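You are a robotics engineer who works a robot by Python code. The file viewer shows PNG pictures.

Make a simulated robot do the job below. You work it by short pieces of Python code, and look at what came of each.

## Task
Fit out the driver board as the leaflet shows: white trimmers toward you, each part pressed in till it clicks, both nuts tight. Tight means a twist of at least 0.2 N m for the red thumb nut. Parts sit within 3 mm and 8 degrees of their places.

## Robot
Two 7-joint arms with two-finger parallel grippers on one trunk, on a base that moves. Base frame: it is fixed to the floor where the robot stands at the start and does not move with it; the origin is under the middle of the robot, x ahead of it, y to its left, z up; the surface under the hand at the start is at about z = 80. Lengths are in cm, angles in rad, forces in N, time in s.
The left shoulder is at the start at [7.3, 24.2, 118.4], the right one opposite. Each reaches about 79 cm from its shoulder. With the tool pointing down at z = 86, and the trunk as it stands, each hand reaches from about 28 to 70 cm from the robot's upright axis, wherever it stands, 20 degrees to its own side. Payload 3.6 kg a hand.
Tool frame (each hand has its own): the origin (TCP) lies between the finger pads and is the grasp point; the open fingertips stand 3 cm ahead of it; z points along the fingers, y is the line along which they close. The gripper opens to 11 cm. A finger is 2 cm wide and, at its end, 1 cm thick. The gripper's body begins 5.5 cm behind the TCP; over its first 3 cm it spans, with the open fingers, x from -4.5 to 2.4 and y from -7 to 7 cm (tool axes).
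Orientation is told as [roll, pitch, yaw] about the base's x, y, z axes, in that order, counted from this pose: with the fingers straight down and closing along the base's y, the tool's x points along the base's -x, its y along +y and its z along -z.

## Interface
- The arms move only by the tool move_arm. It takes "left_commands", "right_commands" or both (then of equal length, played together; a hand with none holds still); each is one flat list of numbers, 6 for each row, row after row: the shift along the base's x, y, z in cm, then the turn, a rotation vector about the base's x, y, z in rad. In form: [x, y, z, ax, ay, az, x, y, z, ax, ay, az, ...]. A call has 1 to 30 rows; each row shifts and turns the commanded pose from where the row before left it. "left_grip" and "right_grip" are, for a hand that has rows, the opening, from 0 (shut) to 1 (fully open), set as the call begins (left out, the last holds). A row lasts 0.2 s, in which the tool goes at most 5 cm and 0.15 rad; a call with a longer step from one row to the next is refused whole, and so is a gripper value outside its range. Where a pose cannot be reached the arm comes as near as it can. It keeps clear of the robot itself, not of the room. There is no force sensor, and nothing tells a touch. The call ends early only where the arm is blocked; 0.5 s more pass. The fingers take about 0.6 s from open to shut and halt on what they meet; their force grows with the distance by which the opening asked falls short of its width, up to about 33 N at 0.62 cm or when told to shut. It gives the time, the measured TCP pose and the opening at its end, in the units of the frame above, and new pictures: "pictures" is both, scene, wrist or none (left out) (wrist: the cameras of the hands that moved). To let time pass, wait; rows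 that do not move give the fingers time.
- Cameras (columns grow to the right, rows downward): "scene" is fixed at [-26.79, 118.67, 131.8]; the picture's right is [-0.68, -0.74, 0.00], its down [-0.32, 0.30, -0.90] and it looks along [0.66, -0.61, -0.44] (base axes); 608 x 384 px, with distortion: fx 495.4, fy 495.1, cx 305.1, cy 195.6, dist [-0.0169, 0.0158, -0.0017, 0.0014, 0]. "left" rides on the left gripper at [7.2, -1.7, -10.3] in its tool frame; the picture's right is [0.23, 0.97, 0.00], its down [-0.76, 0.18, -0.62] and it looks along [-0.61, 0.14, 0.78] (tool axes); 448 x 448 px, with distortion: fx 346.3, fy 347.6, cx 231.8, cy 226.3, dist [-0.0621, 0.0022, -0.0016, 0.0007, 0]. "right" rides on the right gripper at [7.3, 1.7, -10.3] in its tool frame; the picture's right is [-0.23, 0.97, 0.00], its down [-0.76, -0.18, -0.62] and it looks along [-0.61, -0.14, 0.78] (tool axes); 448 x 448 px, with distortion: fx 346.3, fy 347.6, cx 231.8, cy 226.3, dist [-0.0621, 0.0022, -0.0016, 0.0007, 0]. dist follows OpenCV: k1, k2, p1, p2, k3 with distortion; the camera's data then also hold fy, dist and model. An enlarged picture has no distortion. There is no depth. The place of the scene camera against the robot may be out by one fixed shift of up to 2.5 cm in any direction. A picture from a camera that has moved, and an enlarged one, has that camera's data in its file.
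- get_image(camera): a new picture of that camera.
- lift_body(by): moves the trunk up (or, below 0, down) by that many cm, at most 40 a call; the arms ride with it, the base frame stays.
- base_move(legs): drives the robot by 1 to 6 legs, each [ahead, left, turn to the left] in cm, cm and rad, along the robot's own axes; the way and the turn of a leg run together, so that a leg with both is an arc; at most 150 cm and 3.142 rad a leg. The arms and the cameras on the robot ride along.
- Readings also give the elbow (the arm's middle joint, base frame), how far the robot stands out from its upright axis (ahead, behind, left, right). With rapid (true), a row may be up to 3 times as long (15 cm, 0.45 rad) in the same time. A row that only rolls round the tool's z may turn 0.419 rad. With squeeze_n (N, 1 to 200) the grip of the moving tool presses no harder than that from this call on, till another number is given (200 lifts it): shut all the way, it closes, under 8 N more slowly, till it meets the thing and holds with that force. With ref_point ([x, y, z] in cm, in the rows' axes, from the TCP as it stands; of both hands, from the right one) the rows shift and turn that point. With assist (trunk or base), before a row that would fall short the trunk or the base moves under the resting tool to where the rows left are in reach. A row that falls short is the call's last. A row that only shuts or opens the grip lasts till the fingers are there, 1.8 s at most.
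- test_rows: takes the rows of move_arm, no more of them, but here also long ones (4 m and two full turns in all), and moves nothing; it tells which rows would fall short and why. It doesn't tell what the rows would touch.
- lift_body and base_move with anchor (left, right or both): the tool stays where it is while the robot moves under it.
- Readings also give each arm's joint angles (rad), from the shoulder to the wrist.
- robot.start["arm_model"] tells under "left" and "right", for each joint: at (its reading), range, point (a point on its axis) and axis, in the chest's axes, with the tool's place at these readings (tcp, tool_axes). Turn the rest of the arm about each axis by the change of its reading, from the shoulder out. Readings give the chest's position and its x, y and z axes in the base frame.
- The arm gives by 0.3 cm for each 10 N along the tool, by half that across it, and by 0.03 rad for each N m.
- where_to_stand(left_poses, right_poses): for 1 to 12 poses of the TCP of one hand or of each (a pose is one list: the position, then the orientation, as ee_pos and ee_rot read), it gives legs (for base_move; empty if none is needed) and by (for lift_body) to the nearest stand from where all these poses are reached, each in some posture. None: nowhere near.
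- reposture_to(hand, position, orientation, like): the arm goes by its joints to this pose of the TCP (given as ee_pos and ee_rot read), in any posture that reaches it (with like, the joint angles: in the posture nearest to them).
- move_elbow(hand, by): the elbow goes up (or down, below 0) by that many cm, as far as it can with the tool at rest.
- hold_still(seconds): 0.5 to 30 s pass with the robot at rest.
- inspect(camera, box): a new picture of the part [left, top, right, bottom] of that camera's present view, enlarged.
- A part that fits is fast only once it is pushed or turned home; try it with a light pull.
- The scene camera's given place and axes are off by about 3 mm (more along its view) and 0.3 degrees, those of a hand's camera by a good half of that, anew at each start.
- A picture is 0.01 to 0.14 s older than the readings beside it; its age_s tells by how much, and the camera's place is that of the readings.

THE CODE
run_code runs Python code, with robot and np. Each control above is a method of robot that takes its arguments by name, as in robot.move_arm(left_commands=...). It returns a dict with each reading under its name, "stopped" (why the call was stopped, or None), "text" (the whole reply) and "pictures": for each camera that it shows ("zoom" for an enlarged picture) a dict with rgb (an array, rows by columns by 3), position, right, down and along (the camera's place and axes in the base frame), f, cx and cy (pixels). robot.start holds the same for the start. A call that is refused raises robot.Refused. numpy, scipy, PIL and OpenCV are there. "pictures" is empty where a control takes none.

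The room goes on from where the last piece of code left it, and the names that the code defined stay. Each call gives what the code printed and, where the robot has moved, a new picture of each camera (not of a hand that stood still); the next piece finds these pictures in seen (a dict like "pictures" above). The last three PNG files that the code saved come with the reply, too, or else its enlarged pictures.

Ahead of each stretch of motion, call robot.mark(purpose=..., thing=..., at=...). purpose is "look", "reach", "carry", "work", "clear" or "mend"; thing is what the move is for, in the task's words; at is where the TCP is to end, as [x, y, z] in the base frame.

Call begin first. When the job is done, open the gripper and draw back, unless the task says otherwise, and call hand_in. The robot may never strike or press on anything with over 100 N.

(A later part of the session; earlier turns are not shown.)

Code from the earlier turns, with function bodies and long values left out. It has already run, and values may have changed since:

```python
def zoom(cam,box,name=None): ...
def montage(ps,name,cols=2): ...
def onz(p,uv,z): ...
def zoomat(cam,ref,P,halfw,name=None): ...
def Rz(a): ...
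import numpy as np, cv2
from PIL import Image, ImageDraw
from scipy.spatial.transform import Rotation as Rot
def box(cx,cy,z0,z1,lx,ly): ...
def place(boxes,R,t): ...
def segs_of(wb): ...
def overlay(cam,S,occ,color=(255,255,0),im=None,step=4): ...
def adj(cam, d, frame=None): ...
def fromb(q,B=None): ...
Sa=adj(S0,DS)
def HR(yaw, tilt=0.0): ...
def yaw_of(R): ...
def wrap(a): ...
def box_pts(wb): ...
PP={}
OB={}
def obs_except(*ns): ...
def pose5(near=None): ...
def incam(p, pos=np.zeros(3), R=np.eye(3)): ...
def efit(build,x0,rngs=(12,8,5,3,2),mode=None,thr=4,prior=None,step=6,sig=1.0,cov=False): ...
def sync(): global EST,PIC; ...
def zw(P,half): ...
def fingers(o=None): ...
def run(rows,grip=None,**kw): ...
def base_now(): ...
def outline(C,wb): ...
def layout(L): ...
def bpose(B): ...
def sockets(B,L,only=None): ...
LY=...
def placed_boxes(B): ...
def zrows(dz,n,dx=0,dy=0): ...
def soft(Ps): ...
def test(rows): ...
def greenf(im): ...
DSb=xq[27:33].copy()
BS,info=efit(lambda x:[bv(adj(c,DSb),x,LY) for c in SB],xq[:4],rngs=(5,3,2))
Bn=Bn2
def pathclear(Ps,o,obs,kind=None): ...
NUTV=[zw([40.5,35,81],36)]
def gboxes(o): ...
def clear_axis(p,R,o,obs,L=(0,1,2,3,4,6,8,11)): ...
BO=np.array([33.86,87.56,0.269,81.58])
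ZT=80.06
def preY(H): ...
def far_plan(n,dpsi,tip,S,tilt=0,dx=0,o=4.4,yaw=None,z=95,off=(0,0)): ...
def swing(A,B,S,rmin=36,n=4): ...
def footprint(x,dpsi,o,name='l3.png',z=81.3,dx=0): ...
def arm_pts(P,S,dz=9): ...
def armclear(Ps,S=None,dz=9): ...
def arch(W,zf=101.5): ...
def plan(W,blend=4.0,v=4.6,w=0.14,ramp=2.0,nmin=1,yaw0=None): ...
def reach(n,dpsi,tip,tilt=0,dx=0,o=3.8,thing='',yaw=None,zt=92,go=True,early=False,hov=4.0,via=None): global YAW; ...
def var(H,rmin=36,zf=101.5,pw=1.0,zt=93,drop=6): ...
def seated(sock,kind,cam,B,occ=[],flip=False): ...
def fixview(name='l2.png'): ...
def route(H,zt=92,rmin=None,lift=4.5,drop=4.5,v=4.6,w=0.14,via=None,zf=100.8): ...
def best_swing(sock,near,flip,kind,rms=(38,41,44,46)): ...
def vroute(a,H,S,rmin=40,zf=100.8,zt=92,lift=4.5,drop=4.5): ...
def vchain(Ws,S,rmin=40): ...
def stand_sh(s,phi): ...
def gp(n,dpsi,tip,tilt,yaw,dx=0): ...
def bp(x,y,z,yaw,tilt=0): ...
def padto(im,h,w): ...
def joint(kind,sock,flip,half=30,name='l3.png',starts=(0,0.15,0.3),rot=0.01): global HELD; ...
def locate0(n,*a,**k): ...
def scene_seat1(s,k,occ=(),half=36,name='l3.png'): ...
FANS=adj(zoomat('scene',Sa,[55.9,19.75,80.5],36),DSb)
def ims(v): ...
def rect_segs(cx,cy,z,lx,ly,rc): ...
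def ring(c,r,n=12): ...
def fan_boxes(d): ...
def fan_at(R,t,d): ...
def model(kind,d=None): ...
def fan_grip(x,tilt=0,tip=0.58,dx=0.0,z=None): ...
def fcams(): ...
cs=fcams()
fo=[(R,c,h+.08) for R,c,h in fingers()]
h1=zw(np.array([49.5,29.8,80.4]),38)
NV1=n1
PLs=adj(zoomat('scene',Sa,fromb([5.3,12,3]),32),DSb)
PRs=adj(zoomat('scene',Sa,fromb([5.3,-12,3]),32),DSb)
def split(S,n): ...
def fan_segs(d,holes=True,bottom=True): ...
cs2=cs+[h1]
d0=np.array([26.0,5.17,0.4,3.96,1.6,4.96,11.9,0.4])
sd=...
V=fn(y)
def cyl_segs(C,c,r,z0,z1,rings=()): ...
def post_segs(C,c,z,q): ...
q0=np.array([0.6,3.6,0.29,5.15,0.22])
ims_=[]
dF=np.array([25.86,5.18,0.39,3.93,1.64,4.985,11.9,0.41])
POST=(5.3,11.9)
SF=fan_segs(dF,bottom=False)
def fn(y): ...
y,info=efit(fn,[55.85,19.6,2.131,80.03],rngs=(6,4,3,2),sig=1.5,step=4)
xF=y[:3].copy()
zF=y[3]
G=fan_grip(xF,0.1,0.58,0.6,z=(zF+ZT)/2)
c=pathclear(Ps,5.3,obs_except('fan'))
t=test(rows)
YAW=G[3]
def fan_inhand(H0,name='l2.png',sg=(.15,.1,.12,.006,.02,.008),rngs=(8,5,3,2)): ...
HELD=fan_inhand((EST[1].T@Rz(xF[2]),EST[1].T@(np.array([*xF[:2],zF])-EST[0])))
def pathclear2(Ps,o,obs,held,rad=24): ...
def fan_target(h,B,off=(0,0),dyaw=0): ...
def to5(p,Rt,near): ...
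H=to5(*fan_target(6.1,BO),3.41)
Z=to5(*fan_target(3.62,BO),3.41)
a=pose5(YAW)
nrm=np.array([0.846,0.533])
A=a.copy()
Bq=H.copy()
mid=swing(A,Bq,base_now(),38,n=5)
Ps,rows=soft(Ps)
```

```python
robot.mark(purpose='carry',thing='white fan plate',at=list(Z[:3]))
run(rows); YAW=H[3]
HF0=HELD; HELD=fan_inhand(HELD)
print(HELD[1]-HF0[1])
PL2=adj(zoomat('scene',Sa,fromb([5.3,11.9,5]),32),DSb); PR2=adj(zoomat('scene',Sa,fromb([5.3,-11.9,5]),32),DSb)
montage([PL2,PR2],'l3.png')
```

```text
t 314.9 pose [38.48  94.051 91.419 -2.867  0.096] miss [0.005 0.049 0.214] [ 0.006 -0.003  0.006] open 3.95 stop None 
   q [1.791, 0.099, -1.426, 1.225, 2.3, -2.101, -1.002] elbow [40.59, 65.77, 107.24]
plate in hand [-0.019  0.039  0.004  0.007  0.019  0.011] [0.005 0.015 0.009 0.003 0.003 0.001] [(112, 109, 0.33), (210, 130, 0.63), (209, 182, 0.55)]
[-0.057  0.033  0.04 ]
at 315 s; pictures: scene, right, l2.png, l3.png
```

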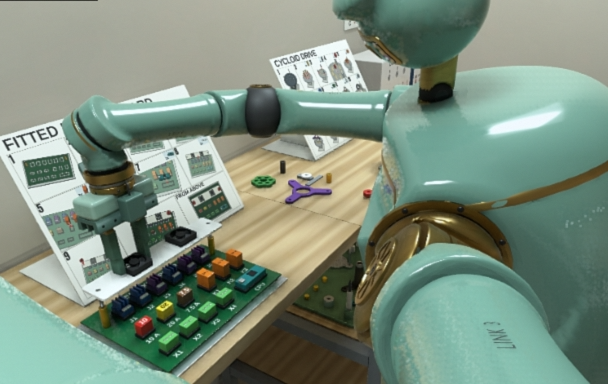

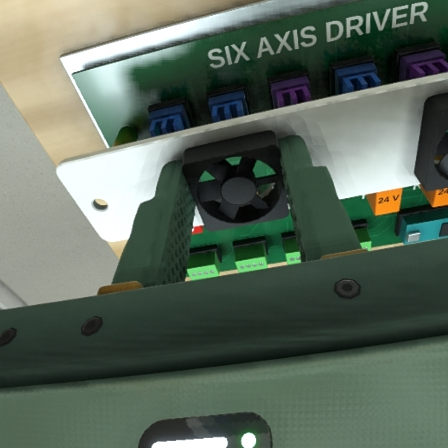

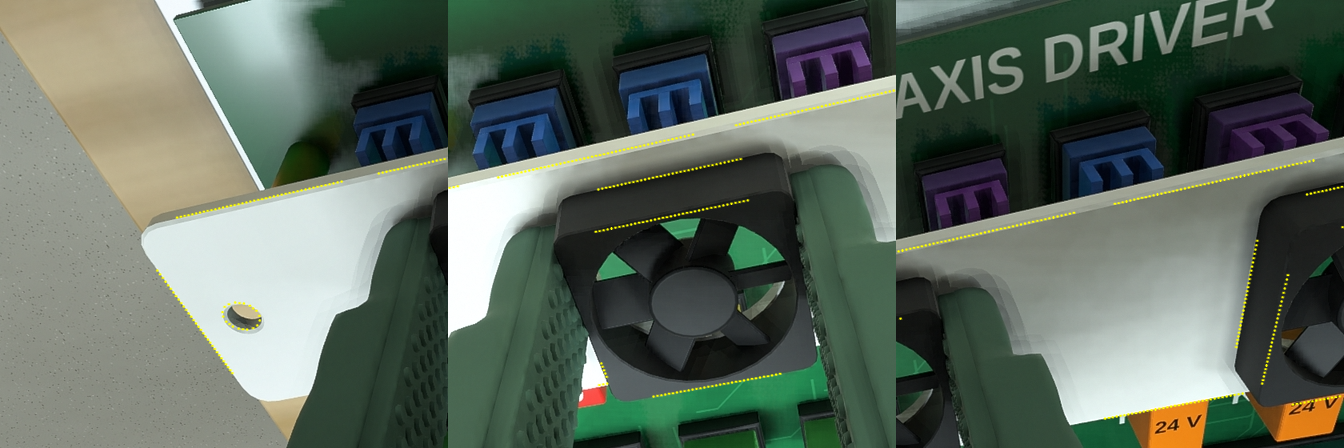

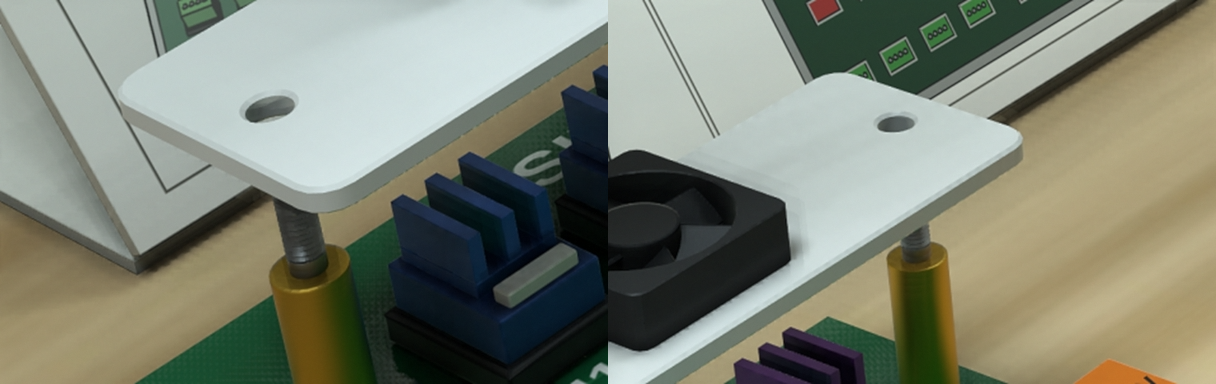

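```python
HELD=HF0
SFb=fan_segs(dF+[0,0,0,0,0,0,0,0],bottom=True)
def fan_segs2(d):
    # silhouette-friendly: top edges at the bevel's foot, bottom edges, fans, holes
    S=[]
    for z,ins in ((d[2]-0.03,0.0),(0.03,0.0)):
        r=rect_segs(0,0,z,d[0]+0.04,d[1]+0.02,0.7); S+=list(split(r[:2],6))+r[2:]
    for s in (-1,1): S+=rect_segs(s*d[5],0,d[2],d[3],d[3],0.45)+rect_segs(s*d[5],0,d[4],d[3],d[3],0.45)
    return np.vstack([np.array(S,float)]+[ring([s*d[6],0,d[2]-0.02],d[7]-0.02,8) for s in (-1,1)])
SF2=fan_segs2(dF)
qP=np.array([0.593,3.62,0.293,5.15,0.22])
def posts_b(B):
    Rb,tb=bpose(B); return place([box(POST[0],s*POST[1],0,3.6,0.8,0.8) for s in (-1,1)],Rb,tb)
def fan_measure(B0=None,show=True,free=1.0):
    global HELD,Bn
    sync(); B0=BO.copy() if B0 is None else B0
    ch=[incam(zoom('right',b),*EST) for b in ([0,40,200,240],[120,30,320,230],[258,0,448,190],[170,170,290,290],[328,140,448,260])]
    Rb0,tb0=bpose(BO); hp=(EST[0]+EST[1]@HELD[1])[2]-BO[3]
    sc=[adj(zoomat('scene',Sa,fromb([5.3,s*11.9,min(hp,5)-0.7]),32),DSb) for s in (1,-1)]
    fo=[(R,c,h+.1) for R,c,h in fingers()]; c0=HELD[1]+HELD[0]@[5,0,1]
    def held(x): Q=Rot.from_rotvec(x[9:12]).as_matrix(); return Q@HELD[0],c0+Q@(HELD[1]-c0)+x[6:9]
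    def inboard(x):
        Rb,tb=bpose(x[:6]); R,t=held(x); return Rb.T@EST[1]@R,Rb.T@(EST[0]+EST[1]@t-tb)
    def fn(x):
        B=x[:6]; R,t=held(x); R,t=EST[1]@R,EST[0]+EST[1]@t; pb=place(fan_boxes(dF),R,t); pg=[(a,b,h+.06) for a,b,h in pb]
        wb=sockets(B,LY); pl=placed_boxes(B); out=[]
        Rb,tb=bpose(B); drv=[b for s in ('J1','J2','J3','J4','J5') for b in place(model('drv'),Rb@Rz(np.pi),tb+Rb@[*layout(LY)[s][:2],0.045])]
        for c in ch[:3]:
            out.append((c,SF2@R.T+t,pb+fo))
        for c in ch: out.append((c,outline(c['position'],wb),wb+[(a,b,h+.08) for a,b,h in pl]+pg+fo+posts_b(B),greenf))
        for c in ch[:3]: out.append((c,segs_of(drv),drv+pg+fo+wb))
        Ri,ti=inboard(x)
        for k,(c,s) in enumerate(zip(sc,(1,-1))):
            Bs=np.array([BS[0]+x[12+2*k],BS[1]+x[13+2*k],BS[2],BS[3]]); Rs,ts=bpose(Bs); pb=place(fan_boxes(dF),Rs@Ri,ts+Rs@ti)
            pc=ts+Rs@[POST[0],s*POST[1],0]; S=post_segs(c['position'],pc,Bs[3],qP)
            d2=[b for j in (('J1','J2') if s>0 else ('J5','J6')) for b in place(model('drv'),Rs@Rz(np.pi),ts+Rs@[*layout(LY)[j][:2],0.045])]
            out.append((c,SF2@(Rs@Ri).T+ts+Rs@ti,pb)); out.append((c,np.vstack([S,segs_of(d2)]),[(a,b,h+.05) for a,b,h in pb]+d2+sockets(Bs,LY)+[b for b in placed_boxes(Bs) if b[1][2]>0 and (Rs.T@(b[1]-ts))[0]<2]))
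        return out
    x0=np.array([*B0[:4],0,0]+[0]*10,float)
    sg=np.array([.25,.25,.008,.2,.008,.008,.03*free,.03*free,.03*free,.003*free,.005*free,.002*free,.06,.06,.06,.06]); xp=x0.copy(); xp[:4]=BO[:4]
    x,info,sd=efit(fn,x0,rngs=(9,6,4,3,2),prior=lambda x:(x-xp)/sg,sig=2,step=5,cov=True)
    Ri,ti=inboard(x); holes=[ti+Ri@[s*dF[6],0,0]-[POST[0],s*POST[1],0] for s in (1,-1)]
    print('board',x[:4]-BO[:4],x[4:6],'held',x[6:12],'scene',x[12:],'\nsd',sd[:6],info); print('holes L,R',holes,'rot',Rot.from_matrix(Ri@Rz(-np.pi/2)).as_rotvec())
    if show:
        V=fn(x); ims=[]
        for c in ch+sc:
            im=None
            for v in V:
                if v[0] is c: im=overlay(*v[:3],im=im)
            ims.append(im)
        montage(ims[:5],'l1.png',3); Image.fromarray(cv2.resize(np.hstack(ims[5:]),None,fx=1.5,fy=1.5)).save('l2.png')
    Bn=x[:6].copy(); HELD=held(x); return Ri,ti,holes
Ri,ti,holes=fan_measure()
```

```text
board [-0.05  -0.023 -0.002  0.017] [ 0.001 -0.001] held [-0.025 -0.025  0.046  0.002 -0.001  0.001] scene [ 0.008  0.023 -0.011  0.035] 
sd [0.006 0.004 0.001 0.01  0.001 0.001] [(125, 122, 0.35), (229, 211, 0.4), (225, 182, 0.34), (25, 24, 1.4), (82, 79, 1.3), (90, 81, 1.22), (68, 68, 0.22), (31, 31, 0.88), (93, 86, 0.39), (277, 268, 0.48), (289, 254, 0.66), (147, 145, 0.24), (512, 436, 0.38), (242, 177, 1.15), (198, 193, 0.27)]
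holes L,R [array([-0.004,  0.111,  6.294]), array([0.184, 0.113, 6.12 ])] rot [ 0.007 -0.002  0.008]
at 315 s; pictures: l1.png, l2.png
```

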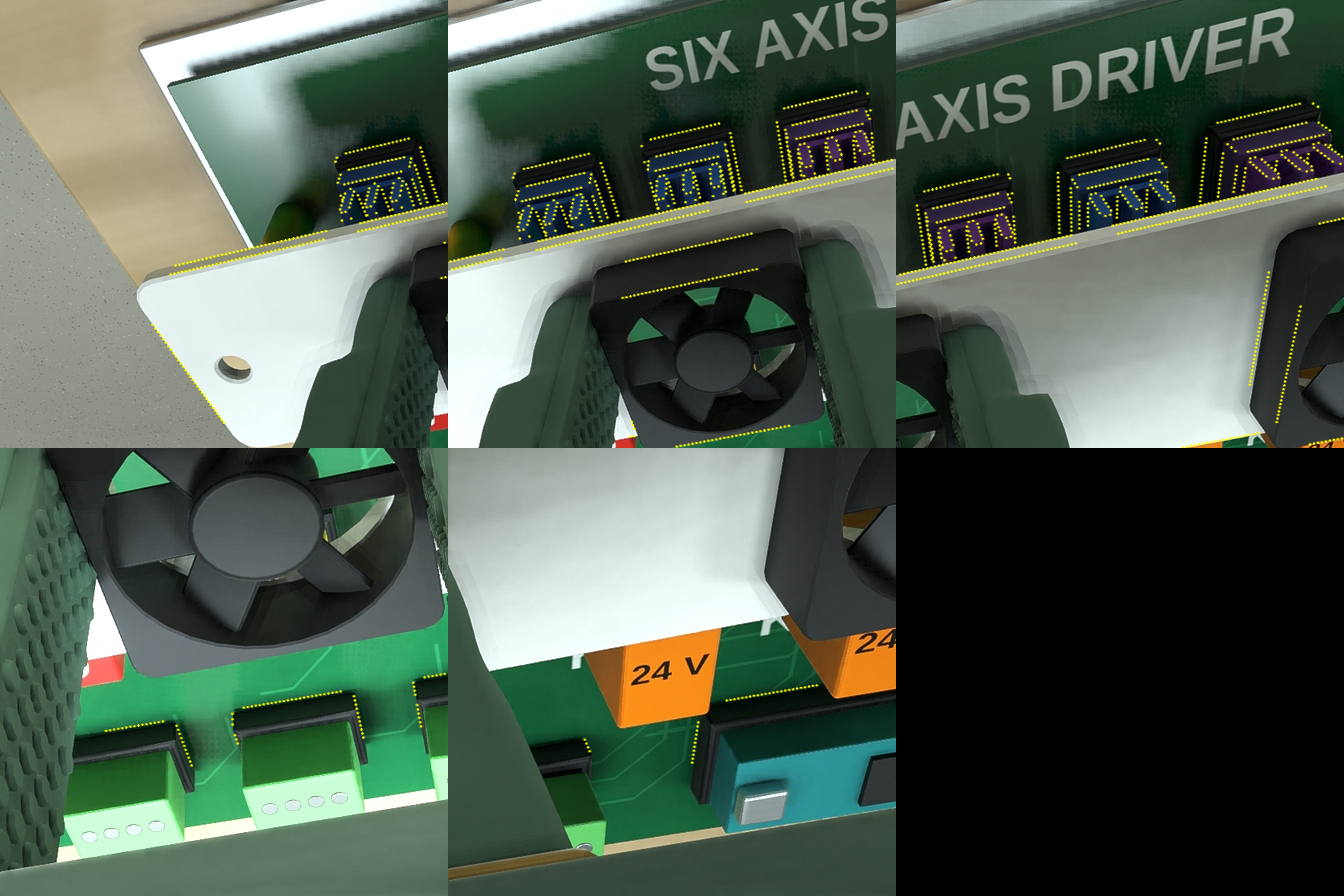

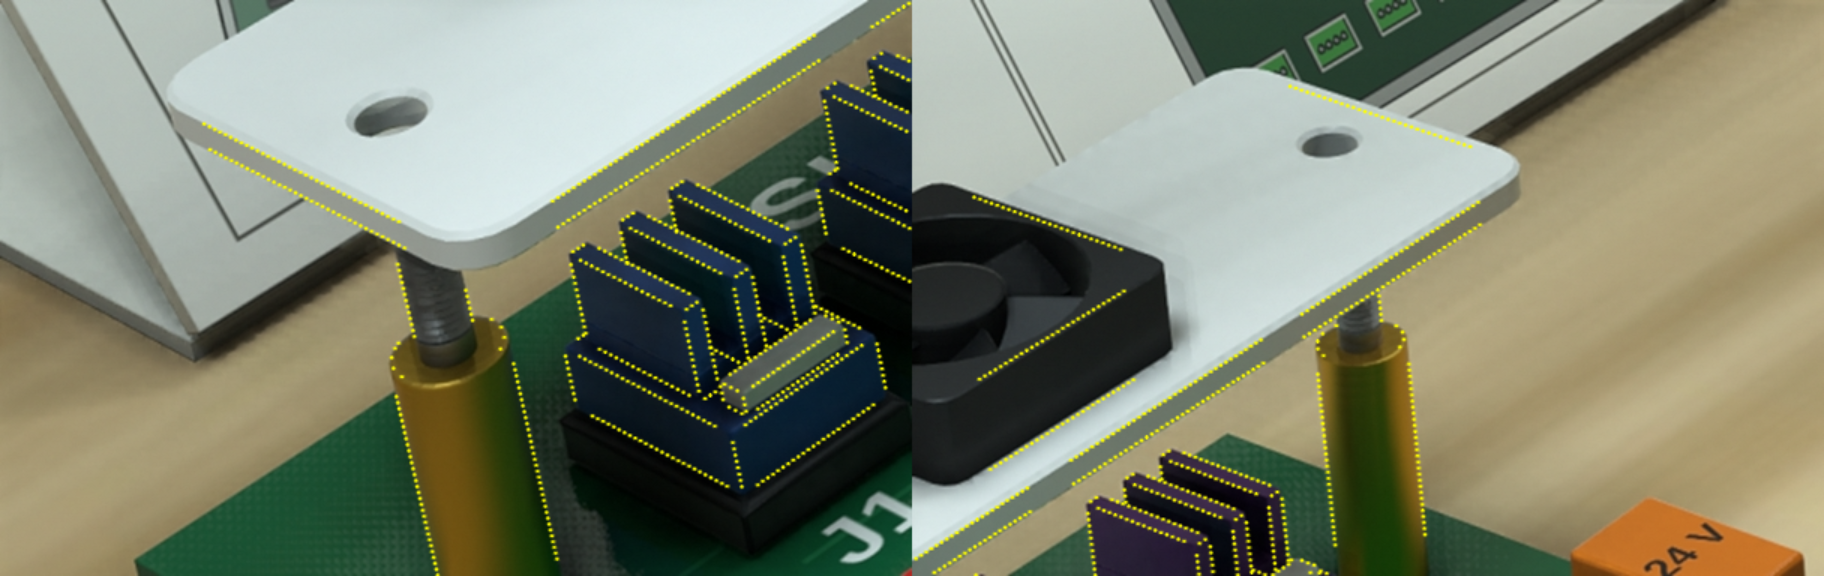

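```python
def hole_scene(holes,name='l3.png',zc=5):
    out=[]; ims=[]
    for s,h in zip((1,-1),holes):
        c=adj(zoomat('scene',Sa,fromb([5.3,s*11.9,min(h[2],zc)-0.5]),32),DSb); Rs,ts=bpose(BS)
        v=Rs.T@(ts+Rs@[POST[0],s*POST[1],0]-c['position']); el=-v[2]/np.hypot(*v[:2]); u=v[:2]/np.hypot(*v[:2]); n=np.array([-u[1],u[0]])
        def fp(y):
            pc=ts+Rs@[POST[0]+y[0]*n[0],s*POST[1]+y[0]*n[1],0]; return [(c,cyl_segs(c['position'],pc,0.593,BS[3]+0.3,BS[3]+min(3.3,h[2]-2.0)),[])]
        yp,i1=efit(fp,[0.],rngs=(6,4,2),step=3)
        def fh(y):
            q=np.array([POST[0],s*POST[1]])+y[0]*n+y[1]*u; return [(c,ring(ts+Rs@[*q,h[2]+0.37],y[2],10),[])]
        y0=[h[:2]@n,h[:2]@u,0.38]
        yh,i2=efit(fh,y0,rngs=(7,5,3,2),step=2,prior=lambda y:[(y[2]-.38)/.02])
        print('post',s,'n',n,'lateral: model',round(y0[0],3),'seen',round(yh[0]-yp[0],3),'depth: model',round(y0[1],3),'seen',round(yh[1],3),'r',round(yh[2],3),'tan el',round(el,2),yp,i1,i2)
        out.append((n,yh[0]-yp[0],u,yh[1],el)); ims.append(overlay(*fh(yh)[0],im=overlay(*fp(yp)[0]),color=(255,0,0),step=2))
    Image.fromarray(cv2.resize(np.hstack(ims),None,fx=1.5,fy=1.5)).save(name); return out
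o_=hole_scene(holes)
```

```text
post 1 n [0.511 0.86 ] lateral: model 0.093 seen 0.046 depth: model -0.06 seen -0.032 r 0.364 tan el 0.77 [0.024] [(76, 72, 0.33)] [(44, 44, 0.28)]
post -1 n [0.712 0.702] lateral: model 0.21 seen 0.157 depth: model 0.049 seen 0.095 r 0.358 tan el 0.63 [0.011] [(72, 72, 0.18)] [(32, 32, 0.36)]
at 315 s; pictures: l3.png
```

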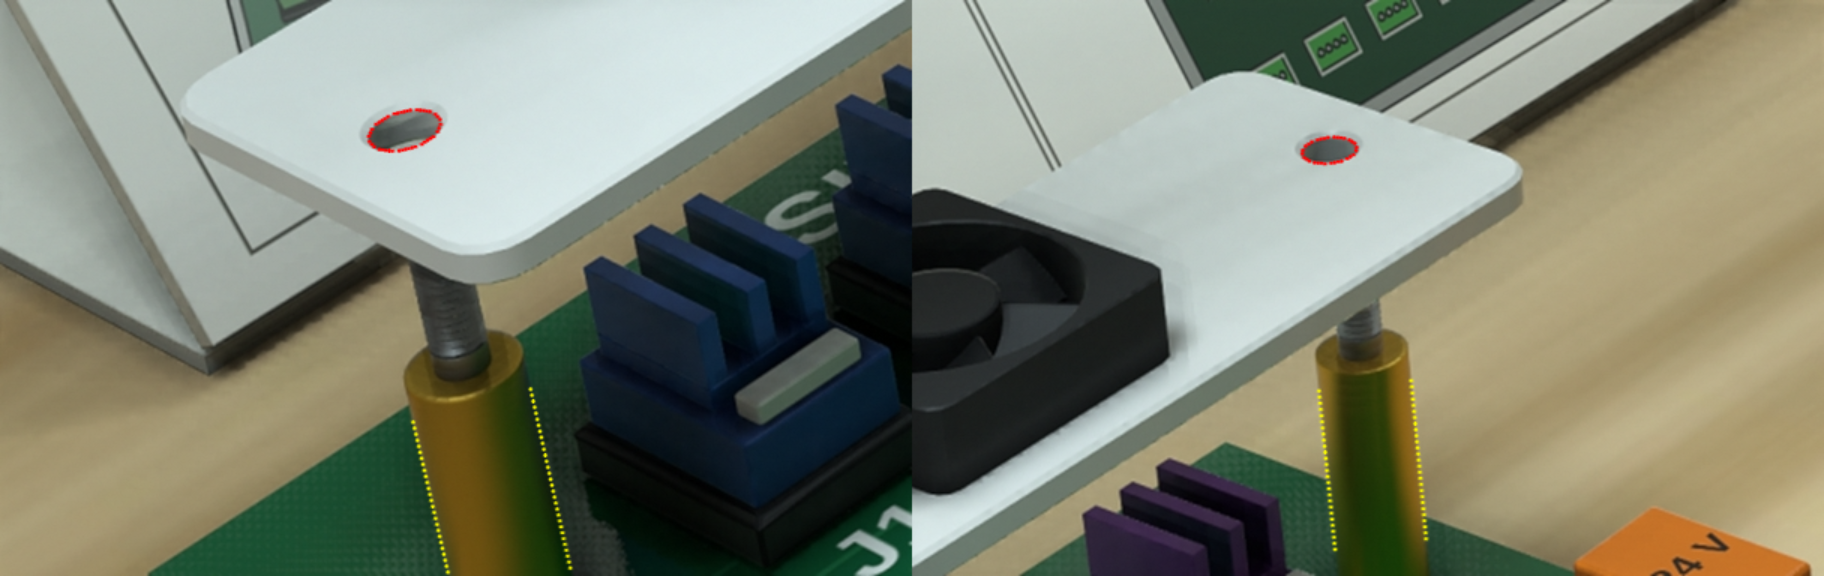

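```python
def fan_delta(hL,hR,roll,h,slope=0.0):
    # hL,hR: hole offsets (x',y',height); returns the TCP shift and turn that centre both holes at height h
    hL,hR=np.array(hL),np.array(hR); Rb,tb=bpose(Bn)
    w=np.array([-(hL[2]-hR[2]-slope)/23.8,-roll,(hL[0]-hR[0])/23.8]); Q=Rot.from_rotvec(w).as_matrix()
    c=np.array([POST[0],0,0])+(hL+hR)/2; p=Rb.T@(EST[0]-tb); p2=np.array([POST[0],0,h])+Q@(p-c)
    return Rb@(p2-p),Rb@w
dp,dw=fan_delta([-0.004,0.07,6.29],[0.18,0.065,6.13],-0.002,5.42); print(dp,dw)
rows=np.array([[*(dp*[.6,.6,.45]),*(dw*.6)],[*(dp*[.4,.4,.4]),*(dw*.4)],[0,0,dp[2]*.15,0,0,0]])
run(rows)
Ri,ti,holes=fan_measure(Bn,free=0.5); o_=hole_scene(holes)
```

```text
[-0.027 -0.059 -0.825] [-0.007  0.    -0.008]
t 315.8 pose [38.542 94.119 90.454 -2.875  0.101] miss [ 0.088  0.128 -0.14 ] [-0.005  0.001 -0.   ] open 3.95 stop None 
   q [1.775, 0.093, -1.433, 1.21, 2.288, -2.096, -1.004] elbow [40.27, 65.71, 106.71]
board [-0.067  0.011 -0.002 -0.009] [ 0.    -0.002] held [-0.002  0.     0.003  0.    -0.     0.   ] scene [ 0.017  0.02  -0.005  0.033] 
sd [0.007 0.005 0.001 0.01  0.001 0.001] [(125, 121, 0.37), (229, 205, 0.4), (226, 178, 0.35), (23, 21, 1.39), (74, 74, 1.33), (85, 81, 1.26), (47, 47, 0.25), (31, 31, 0.64), (54, 50, 0.45), (173, 164, 0.55), (200, 179, 0.83), (151, 150, 0.44), (415, 335, 0.5), (217, 149, 1.18), (147, 143, 0.27)]
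holes L,R [array([0.134, 0.082, 5.276]), array([0.115, 0.082, 5.361])] rot [-0.004  0.003 -0.001]
post 1 n [0.511 0.86 ] lateral: model 0.139 seen 0.094 depth: model 0.074 seen 0.12 r 0.366 tan el 0.77 [0.024] [(74, 69, 0.29)] [(46, 46, 0.26)]
post -1 n [0.712 0.702] lateral: model 0.139 seen 0.092 depth: model 0.022 seen 0.075 r 0.361 tan el 0.63 [0.011] [(72, 71, 0.2)] [(32, 32, 0.27)]
at 316 s; pictures: scene, right, l1.png, l2.png, l3.png
```

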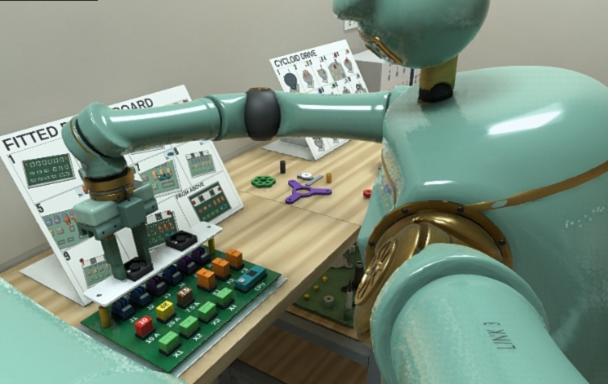

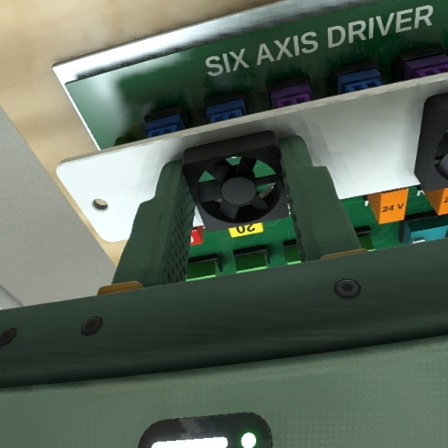

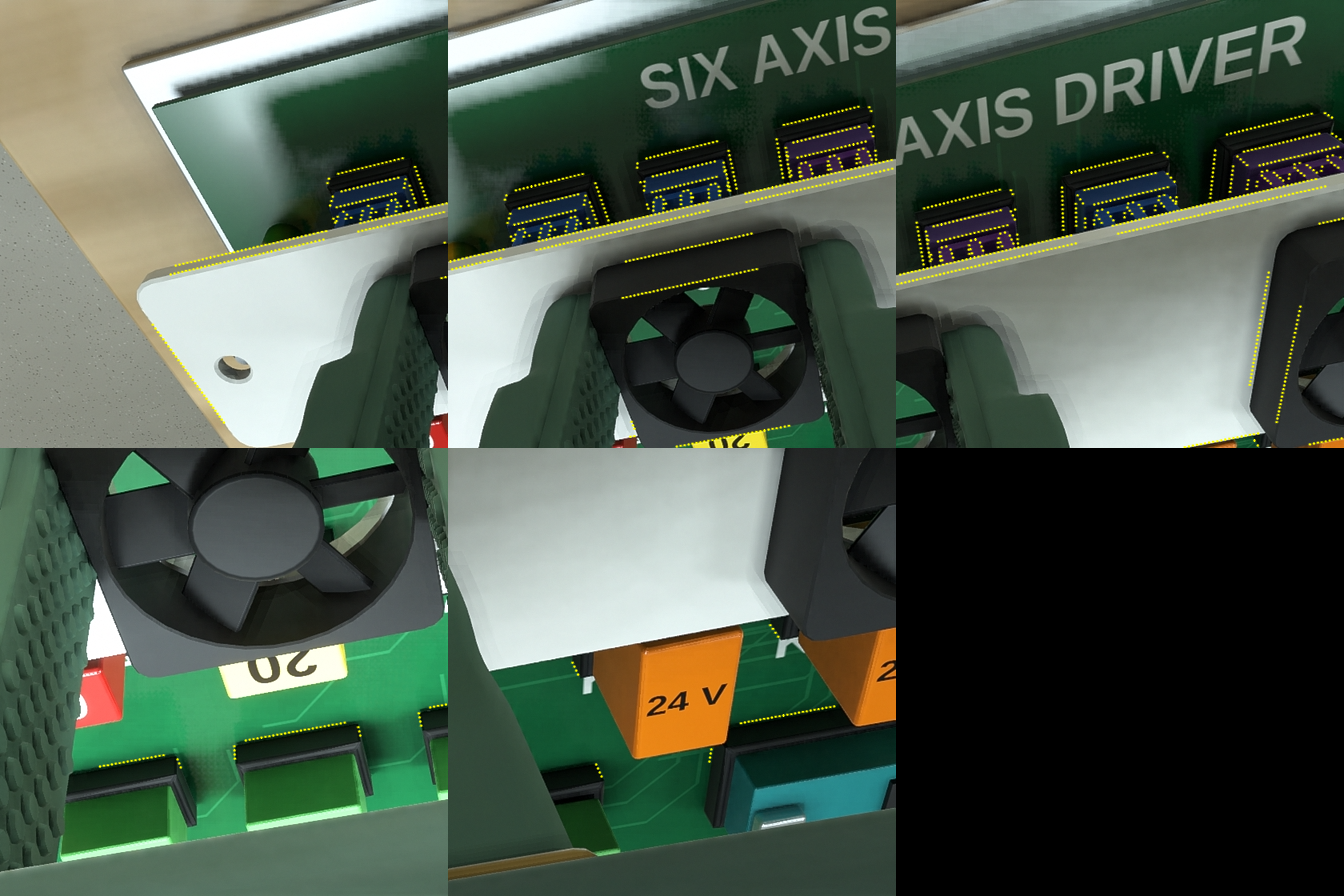

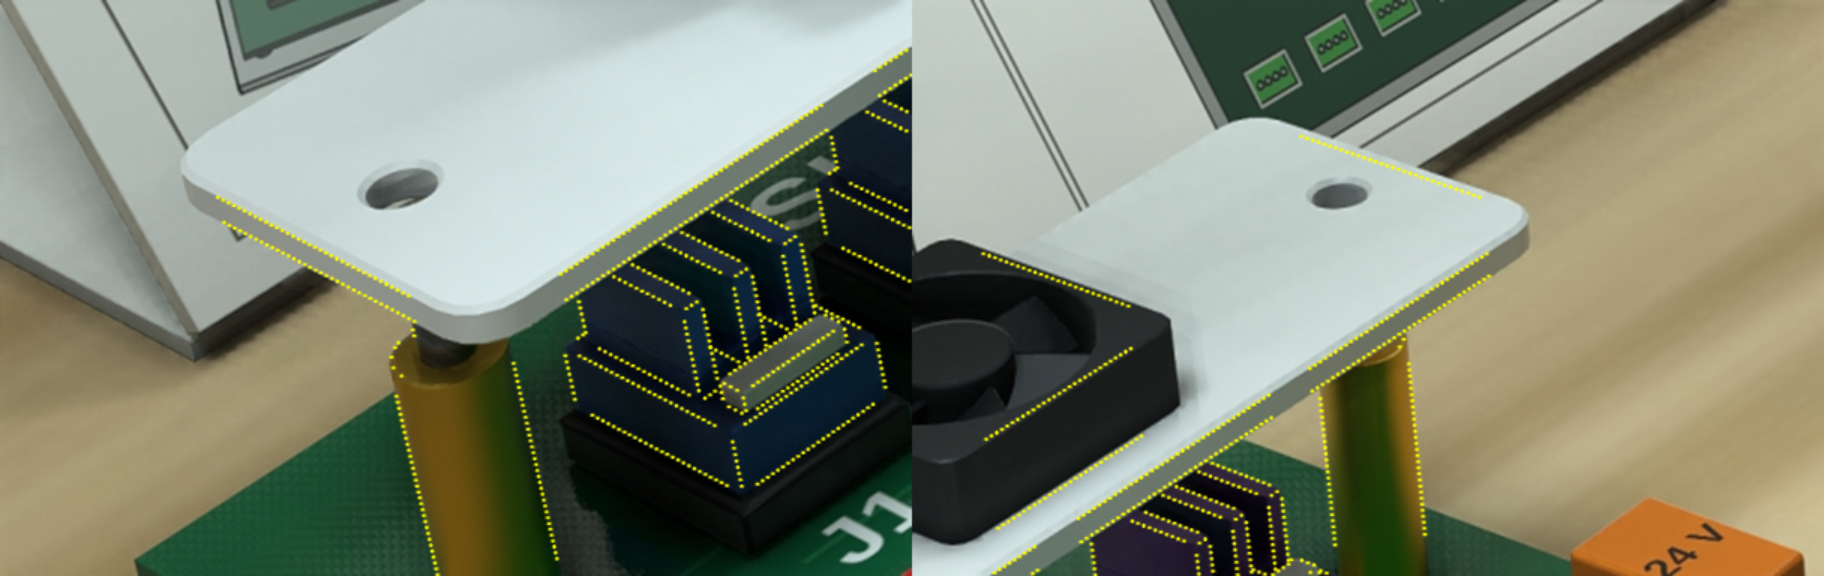

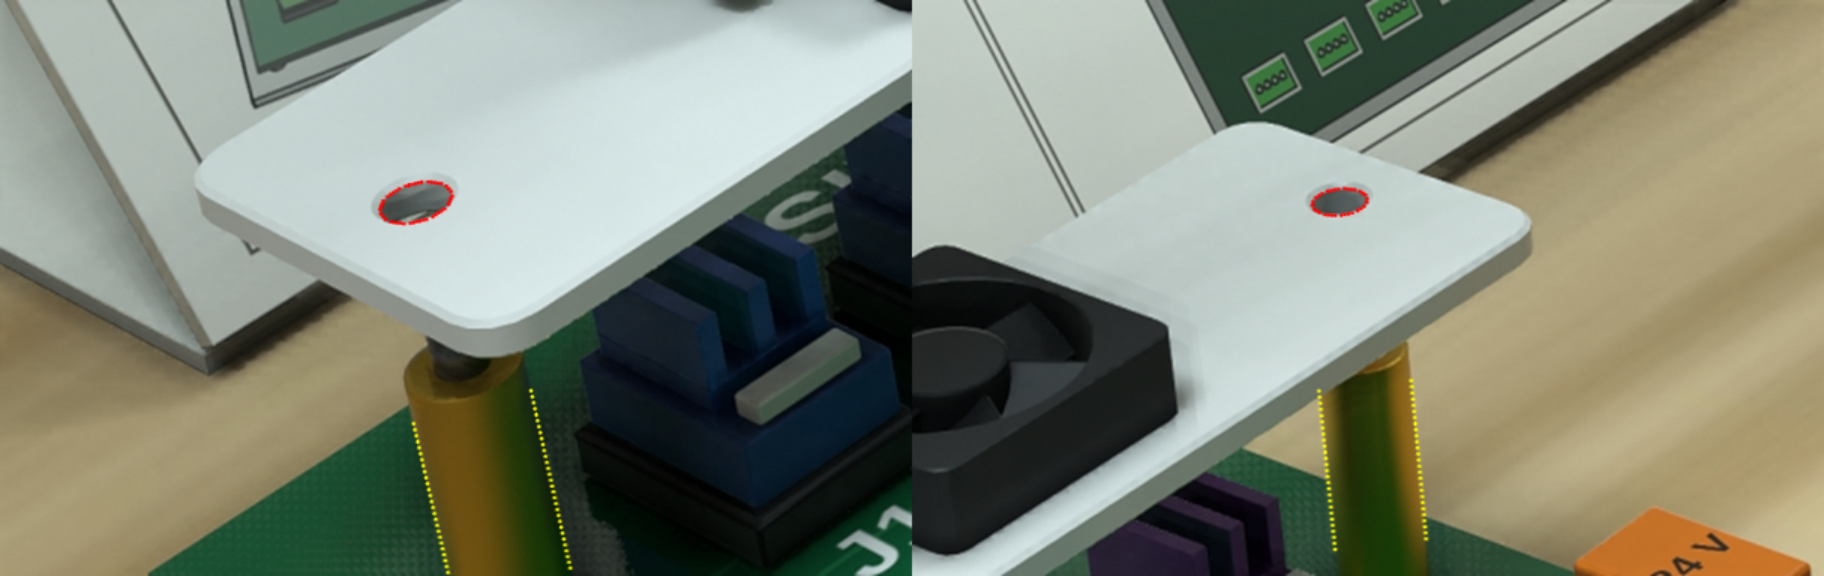

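```python
dp,dw=fan_delta([0.14,0.035,5.28],[0.117,0.03,5.36],0.002,4.55); print(dp,dw)
rows=np.array([[*(dp*[.8,.8,0.02]),*(dw*.8)],[*(dp*[.2,.2,.18]),*(dw*.2)],[0,0,dp[2]*.4,0,0,0],[0,0,dp[2]*.4,0,0,0]])
run(rows)
Ri,ti,holes=fan_measure(Bn,free=0.5,show=False)
a=adj(zoomat('scene',Sa,fromb([5.3,11.9,4.3]),32),DSb); b=adj(zoomat('scene',Sa,fromb([5.3,-11.9,4.3]),32),DSb); montage([a,b],'l3.png')
```

```text
[-0.122 -0.079 -0.752] [ 0.004 -0.001  0.001]
t 316.9 pose [38.402 93.974 89.755 -2.874  0.098] miss [-0.018 -0.067  0.053] [-0.002 -0.001 -0.   ] open 3.95 stop None 
   q [1.761, 0.098, -1.435, 1.227, 2.267, -2.084, -1.004] elbow [40.49, 65.43, 106.37]
board [-0.049 -0.016 -0.001  0.06 ] [-0.     0.009] held [ 0.     0.001 -0.007 -0.001 -0.     0.   ] scene [0.002 0.025 0.01  0.024] 
sd [0.008 0.006 0.001 0.01  0.001 0.002] [(125, 123, 0.42), (229, 227, 0.47), (225, 193, 0.5), (22, 21, 0.86), (72, 69, 0.95), (79, 69, 1.47), (0, 0, 0), (30, 30, 0.1), (42, 40, 0.36), (138, 134, 0.52), (152, 132, 0.74), (146, 144, 0.64), (306, 230, 0.43), (215, 189, 1.41), (131, 95, 0.36)]
holes L,R [array([-0.088,  0.018,  4.542]), array([-0.11 ,  0.019,  4.682])] rot [-0.006 -0.009 -0.001]
at 317 s; pictures: scene, right, l3.png
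```

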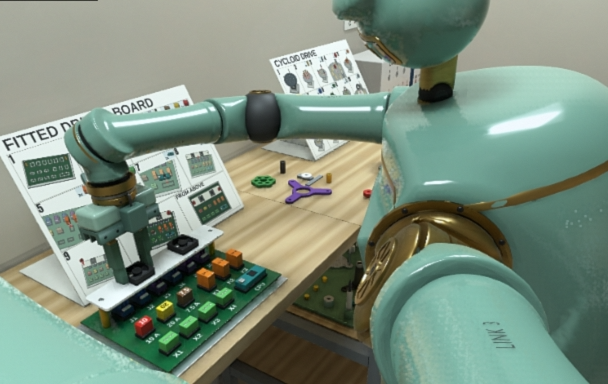

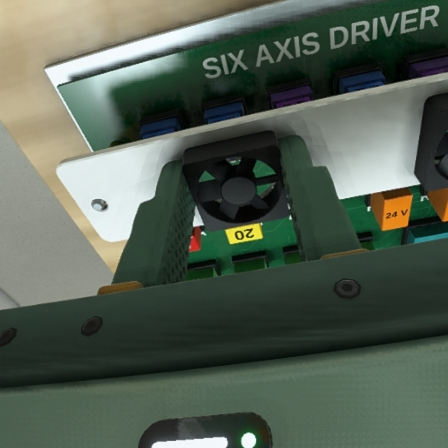

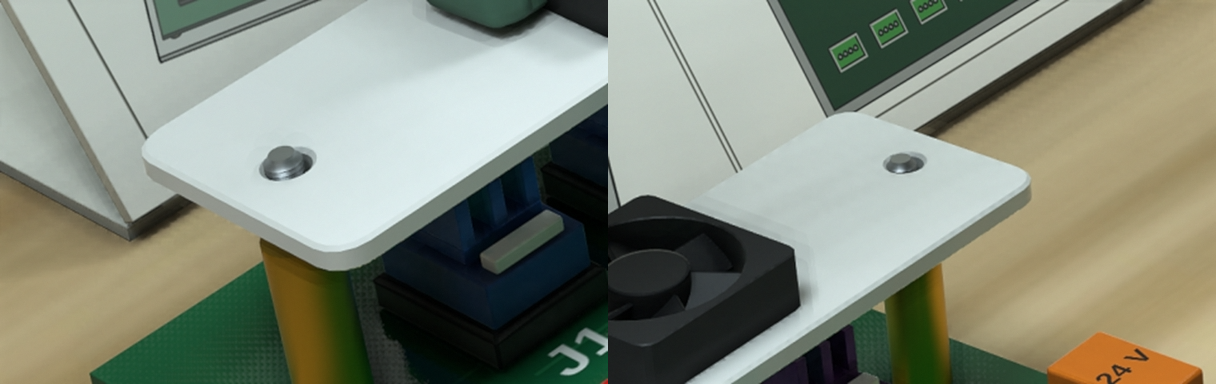

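```python
dp,dw=fan_delta([-0.04,0.0,4.55],[-0.04,0.0,4.66],0.0,3.62-0.4); print(dp,dw)
rows=np.array([[*(dp*[.5,.5,0.27]),*(dw*.5)],[*(dp*[.5,.5,.27]),*(dw*.5)],[0,0,dp[2]*.24,0,0,0],[0,0,dp[2]*.22,0,0,0]])
run(rows)
Ri,ti,holes=fan_measure(Bn,free=0.5,show=False)
a=adj(zoomat('scene',Sa,fromb([5.3,11.9,4.0]),32),DSb); b=adj(zoomat('scene',Sa,fromb([5.3,-11.9,4.0]),32),DSb); 
Rs,ts=bpose(BS); R,t=Rs@Rz(np.pi/2),ts+Rs@[5.3,0,3.62]
Image.fromarray(cv2.resize(np.hstack([overlay(c,fan_segs(dF)@R.T+t,place(fan_boxes(dF),R,t)) for c in (a,b)]),None,fx=1.5,fy=1.5)).save('l3.png')
```

```text
[ 0.031 -0.005 -1.362] [ 0.004  0.001 -0.   ]
t 318.0 pose [38.411 93.905 88.738 -2.873  0.1  ] miss [-0.022 -0.063  0.345] [-0.001  0.002  0.001] open 3.95 stop None 
   q [1.737, 0.096, -1.431, 1.218, 2.239, -2.068, -1.023] elbow [40.35, 65.62, 105.58]
board [-0.026 -0.076 -0.    -0.026] [0.    0.006] held [ 0.001 -0.001 -0.003 -0.    -0.001  0.   ] scene [0.009 0.021 0.031 0.004] 
sd [0.011 0.007 0.001 0.012 0.001 0.003] [(125, 120, 0.4), (229, 225, 0.46), (225, 195, 0.49), (21, 19, 1.83), (69, 55, 1.99), (69, 43, 2.28), (11, 11, 0.22), (21, 21, 0.13), (16, 16, 0.29), (51, 50, 0.34), (53, 53, 0.83), (144, 144, 0.67), (212, 173, 0.44), (216, 189, 1.38), (128, 99, 0.68)]
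holes L,R [array([-0.094,  0.024,  3.639]), array([-0.101,  0.024,  3.661])] rot [-0.001 -0.004 -0.   ]
at 318 s; pictures: scene, right, l3.png
```

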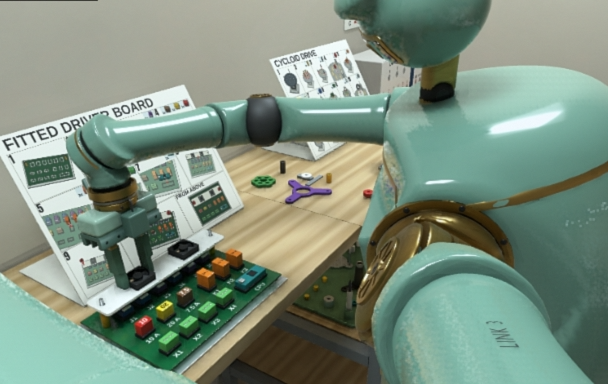

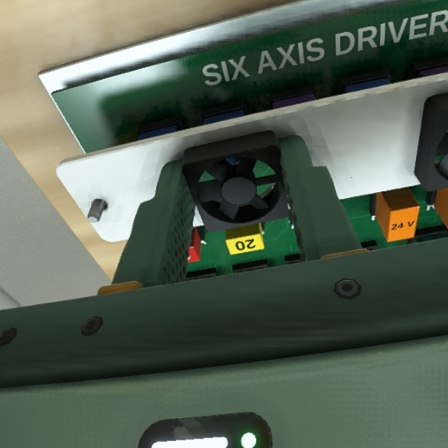

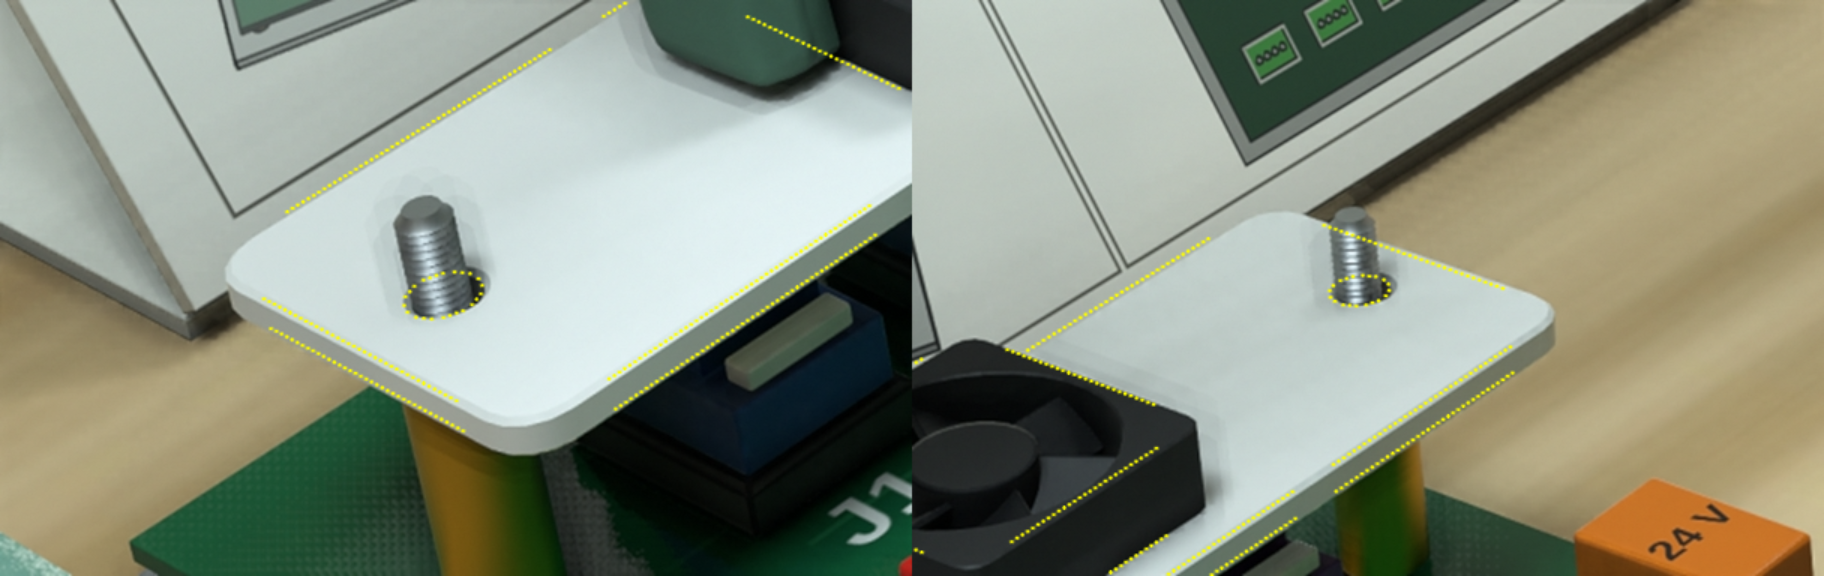

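```python
p=pose5(); robot.mark(purpose='clear',thing='white fan plate',at=[p[0],p[1],p[2]+5])
run(zrows(0.4,2),grip=5.2); sync()
PLATE=(Rz(np.pi/2),np.array([5.3-0.07,0.02,3.63]))
def plate_w(B): Rb,tb=bpose(B); return Rb@PLATE[0],tb+Rb@PLATE[1]
OB['plate']=box_pts(place(fan_boxes(dF),*plate_w(BO)))
a=adj(zoomat('scene',Sa,fromb([5.3,11.9,4.0]),32),DSb); b=adj(zoomat('scene',Sa,fromb([5.3,-11.9,4.0]),32),DSb)
SL0=zw(fromb([5.3,11.9,4.5]),38)
NS=adj(zoomat('scene',Sa,[40.6,34.9,80.7],16),DSb)
montage([a,b],'l1.png'); montage([padto(SL0['rgb'],448,608),padto(NS['rgb'],448,608)],'l2.png')
print([type(v) for v in NUTV[0]], [ (v[0] if isinstance(v[0],str) else '') for v in NUTV])
L_=[q['rgb'] for v in NUTV for q in v if isinstance(q,dict) and 'rgb' in q]; montage([padto(i,448,608) for i in L_],'l3.png',2)
```

```text
t 318.9 pose [38.379 94.026 88.726 -2.872  0.097] miss [-0.032  0.12  -0.412] [ 0.004 -0.002  0.   ] open 5.21 stop None 
   q [1.737, 0.103, -1.431, 1.234, 2.232, -2.063, -1.018] elbow [40.49, 65.58, 105.43]
Traceback (most recent call last):
  File "code155", line 10, in <module>
    print([type(v) for v in NUTV[0]], [ (v[0] if isinstance(v[0],str) else '') for v in NUTV])
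                                                            ~^^^
KeyError: 0
at 319 s; pictures: scene, right, l1.png, l2.png
```

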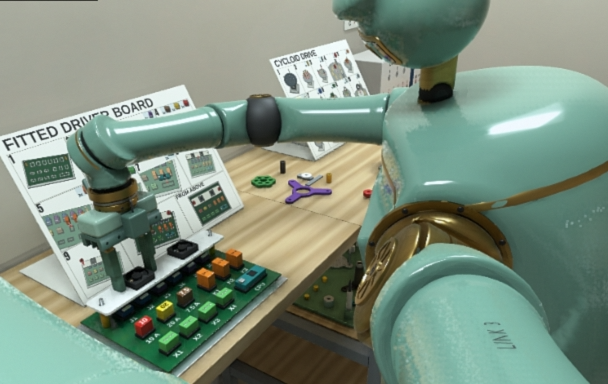

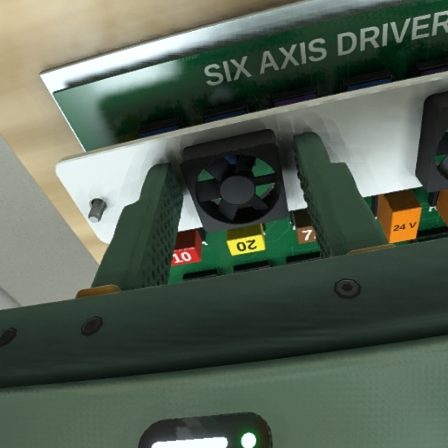

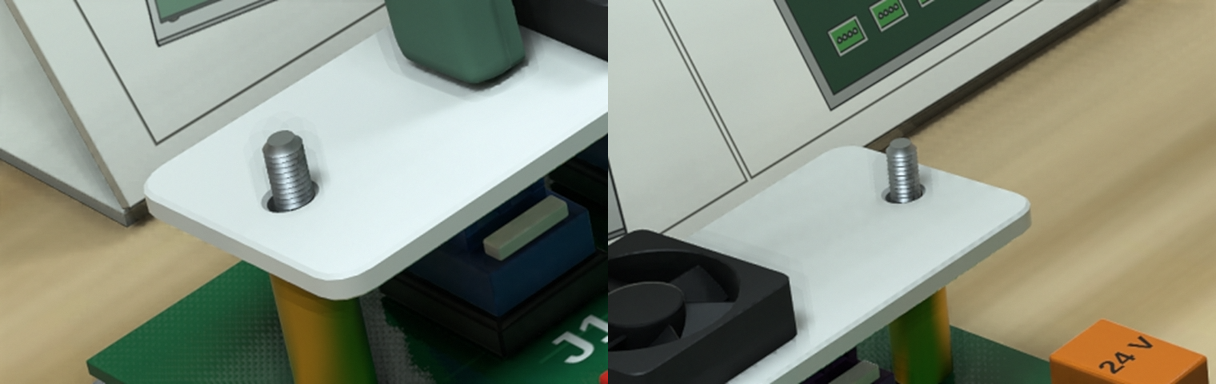

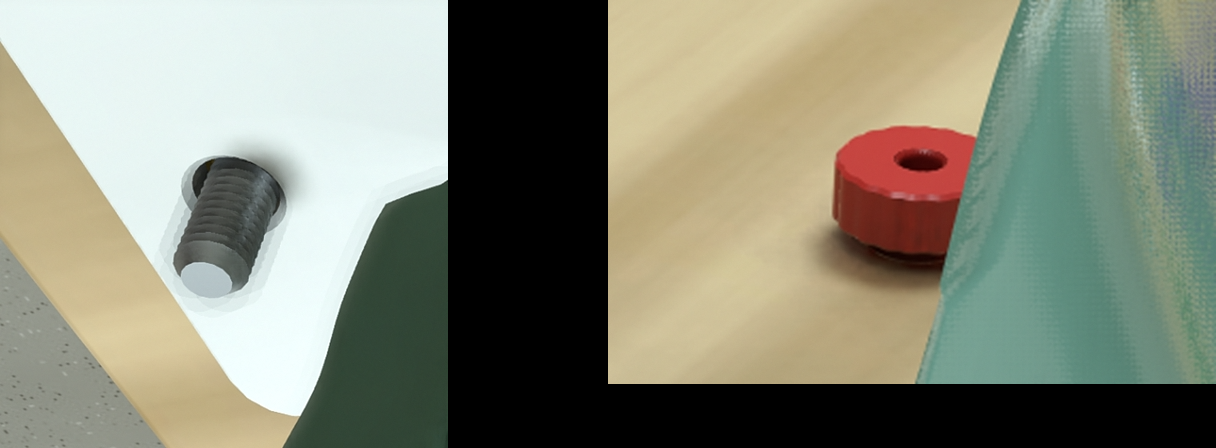

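```python
def nut_segs(C,R,t,d):
    # d: rim radius, knurl foot, top, boss radius, bore radius ; C in the same frame as R,t
    c=R.T@(C-t); r,z0,H,rb,rh=d
    S=np.vstack([cyl_segs(c,np.zeros(3),r,z0+.08,H-.08,[(z0,r,-1.3,1.3)]),ring([0,0,H],r-0.03,16),ring([0,0,H],rh,8)])
    return S@R.T+t
def redf(im):
    im=im.astype(np.float32); return ((im[...,0]-im[...,1])/(im.sum(-1)+30)*400)[...,None]
print(greenf(NV1['rgb']).shape, greenf(NV1['rgb']).dtype, greenf(NV1['rgb']).std(), redf(NV1['rgb']).std())
dN=np.array([1.33,0.35,1.35,0.95,0.38])
a0=onz(NV1,np.array([175,267.]),ZT+1.35); b0=onz(NS,np.array([920-608,160.]),ZT+1.35); print(a0,b0)
blk=[(np.eye(3),np.zeros(3),np.zeros(3))]
def fn(y):
    return [(NV1,nut_segs(NV1['position'],np.eye(3),np.array([y[0],y[1],ZT]),y[4:]),[]),(NS,nut_segs(NS['position'],np.eye(3),np.array([y[2],y[3],ZT]),y[4:]),[])]
y,info=efit(fn,[*a0[:2],*b0[:2],*dN],rngs=(9,6,4,3),step=3,prior=lambda y:(y[4:]-dN)/[.1,.05,.15,.1,.05]); print(y,info)
V=fn(y); Image.fromarray(cv2.resize(np.hstack([overlay(*V[0]),padto(overlay(*V[1]),448,608)]),None,fx=1.5,fy=1.5)).save('l1.png')
PP['N1']=np.array([y[0],y[1],3.41]); dN=y[4:].copy()
RMIN=36
G=gp('N1',0,0.42,0,3.41); H=G+[0,0,4,0,0]; Ps,rows=route(H); Ps,rows=soft(Ps); print(G,len(rows),test(np.vstack([rows,[0,0,-4.3,0,0,0]])),pathclear(np.vstack([pose5(YAW),Ps]),5.2,OB),clear_axis(G[:3],HR(*G[3:]),4.2,obs_except('N1')))
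```

```text
Traceback (most recent call last):
  File "code156", line 8, in <module>
    print(greenf(NV1['rgb']).shape, greenf(NV1['rgb']).dtype, greenf(NV1['rgb']).std(), redf(NV1['rgb']).std())
          ^^^^^^^^^^^^^^^^^^^^^^^^
AttributeError: 'list' object has no attribute 'shape'
at 319 s; pictures: none, as the robot has not moved
```

```python
g_=greenf(NV1['rgb']); print(len(g_),g_[0].shape,g_[0].dtype,g_[0].std())
def redf(im):
    im=im.astype(np.float32); return [((im[...,0]-im[...,1])/(im.sum(-1)+30)*400).astype(np.float32)]
dN=np.array([1.33,0.35,1.35,0.95,0.38])
a0=onz(NV1,np.array([175,267.]),ZT+1.35); b0=onz(NS,np.array([920-608,160.]),ZT+1.35); print(a0,b0)
def fn(y):
    return [(NV1,nut_segs(NV1['position'],np.eye(3),np.array([y[0],y[1],ZT]),y[4:]),[]),(NS,nut_segs(NS['position'],np.eye(3),np.array([y[2],y[3],ZT]),y[4:]),[])]
y,info=efit(fn,[*a0[:2],*b0[:2],*dN],rngs=(9,6,4,3),step=3,prior=lambda y:(y[4:]-dN)/[.1,.05,.15,.1,.05]); print(y,info)
V=fn(y); Image.fromarray(cv2.resize(np.hstack([overlay(*V[0]),padto(overlay(*V[1]),448,608)]),None,fx=1.5,fy=1.5)).save('l1.png')
PP['N1']=np.array([y[0],y[1],3.41]); dN=y[4:].copy()
RMIN=36
G=gp('N1',0,0.42,0,3.41); H=G+[0,0,4,0,0]; Ps,rows=route(H); Ps,rows=soft(Ps); print(G,len(rows),test(np.vstack([rows,[0,0,-4.3,0,0,0]])),pathclear(np.vstack([pose5(YAW),Ps]),5.2,OB),clear_axis(G[:3],HR(*G[3:]),4.2,obs_except('N1')))
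```

```text
2 (448, 448) float64 122.94693857026172
[40.618 34.772 81.41 ] [40.381 34.865 81.41 ]
[40.424 34.835 40.555 34.634  1.337  0.269  1.161  0.95   0.357] [(283, 267, 0.79), (204, 165, 0.92)]
arm links (10.9, 12)
[40.424 34.835 83.48   3.41   0.   ] 20 every row is in reach (0.61, 'plate', 2, 0.0) [('silver0', (5.17, 2, 0)), ('disc', (7.96, 4, 0)), ('pins', (9.87, 4, 0))]
at 319 s; pictures: scene, l1.png
```

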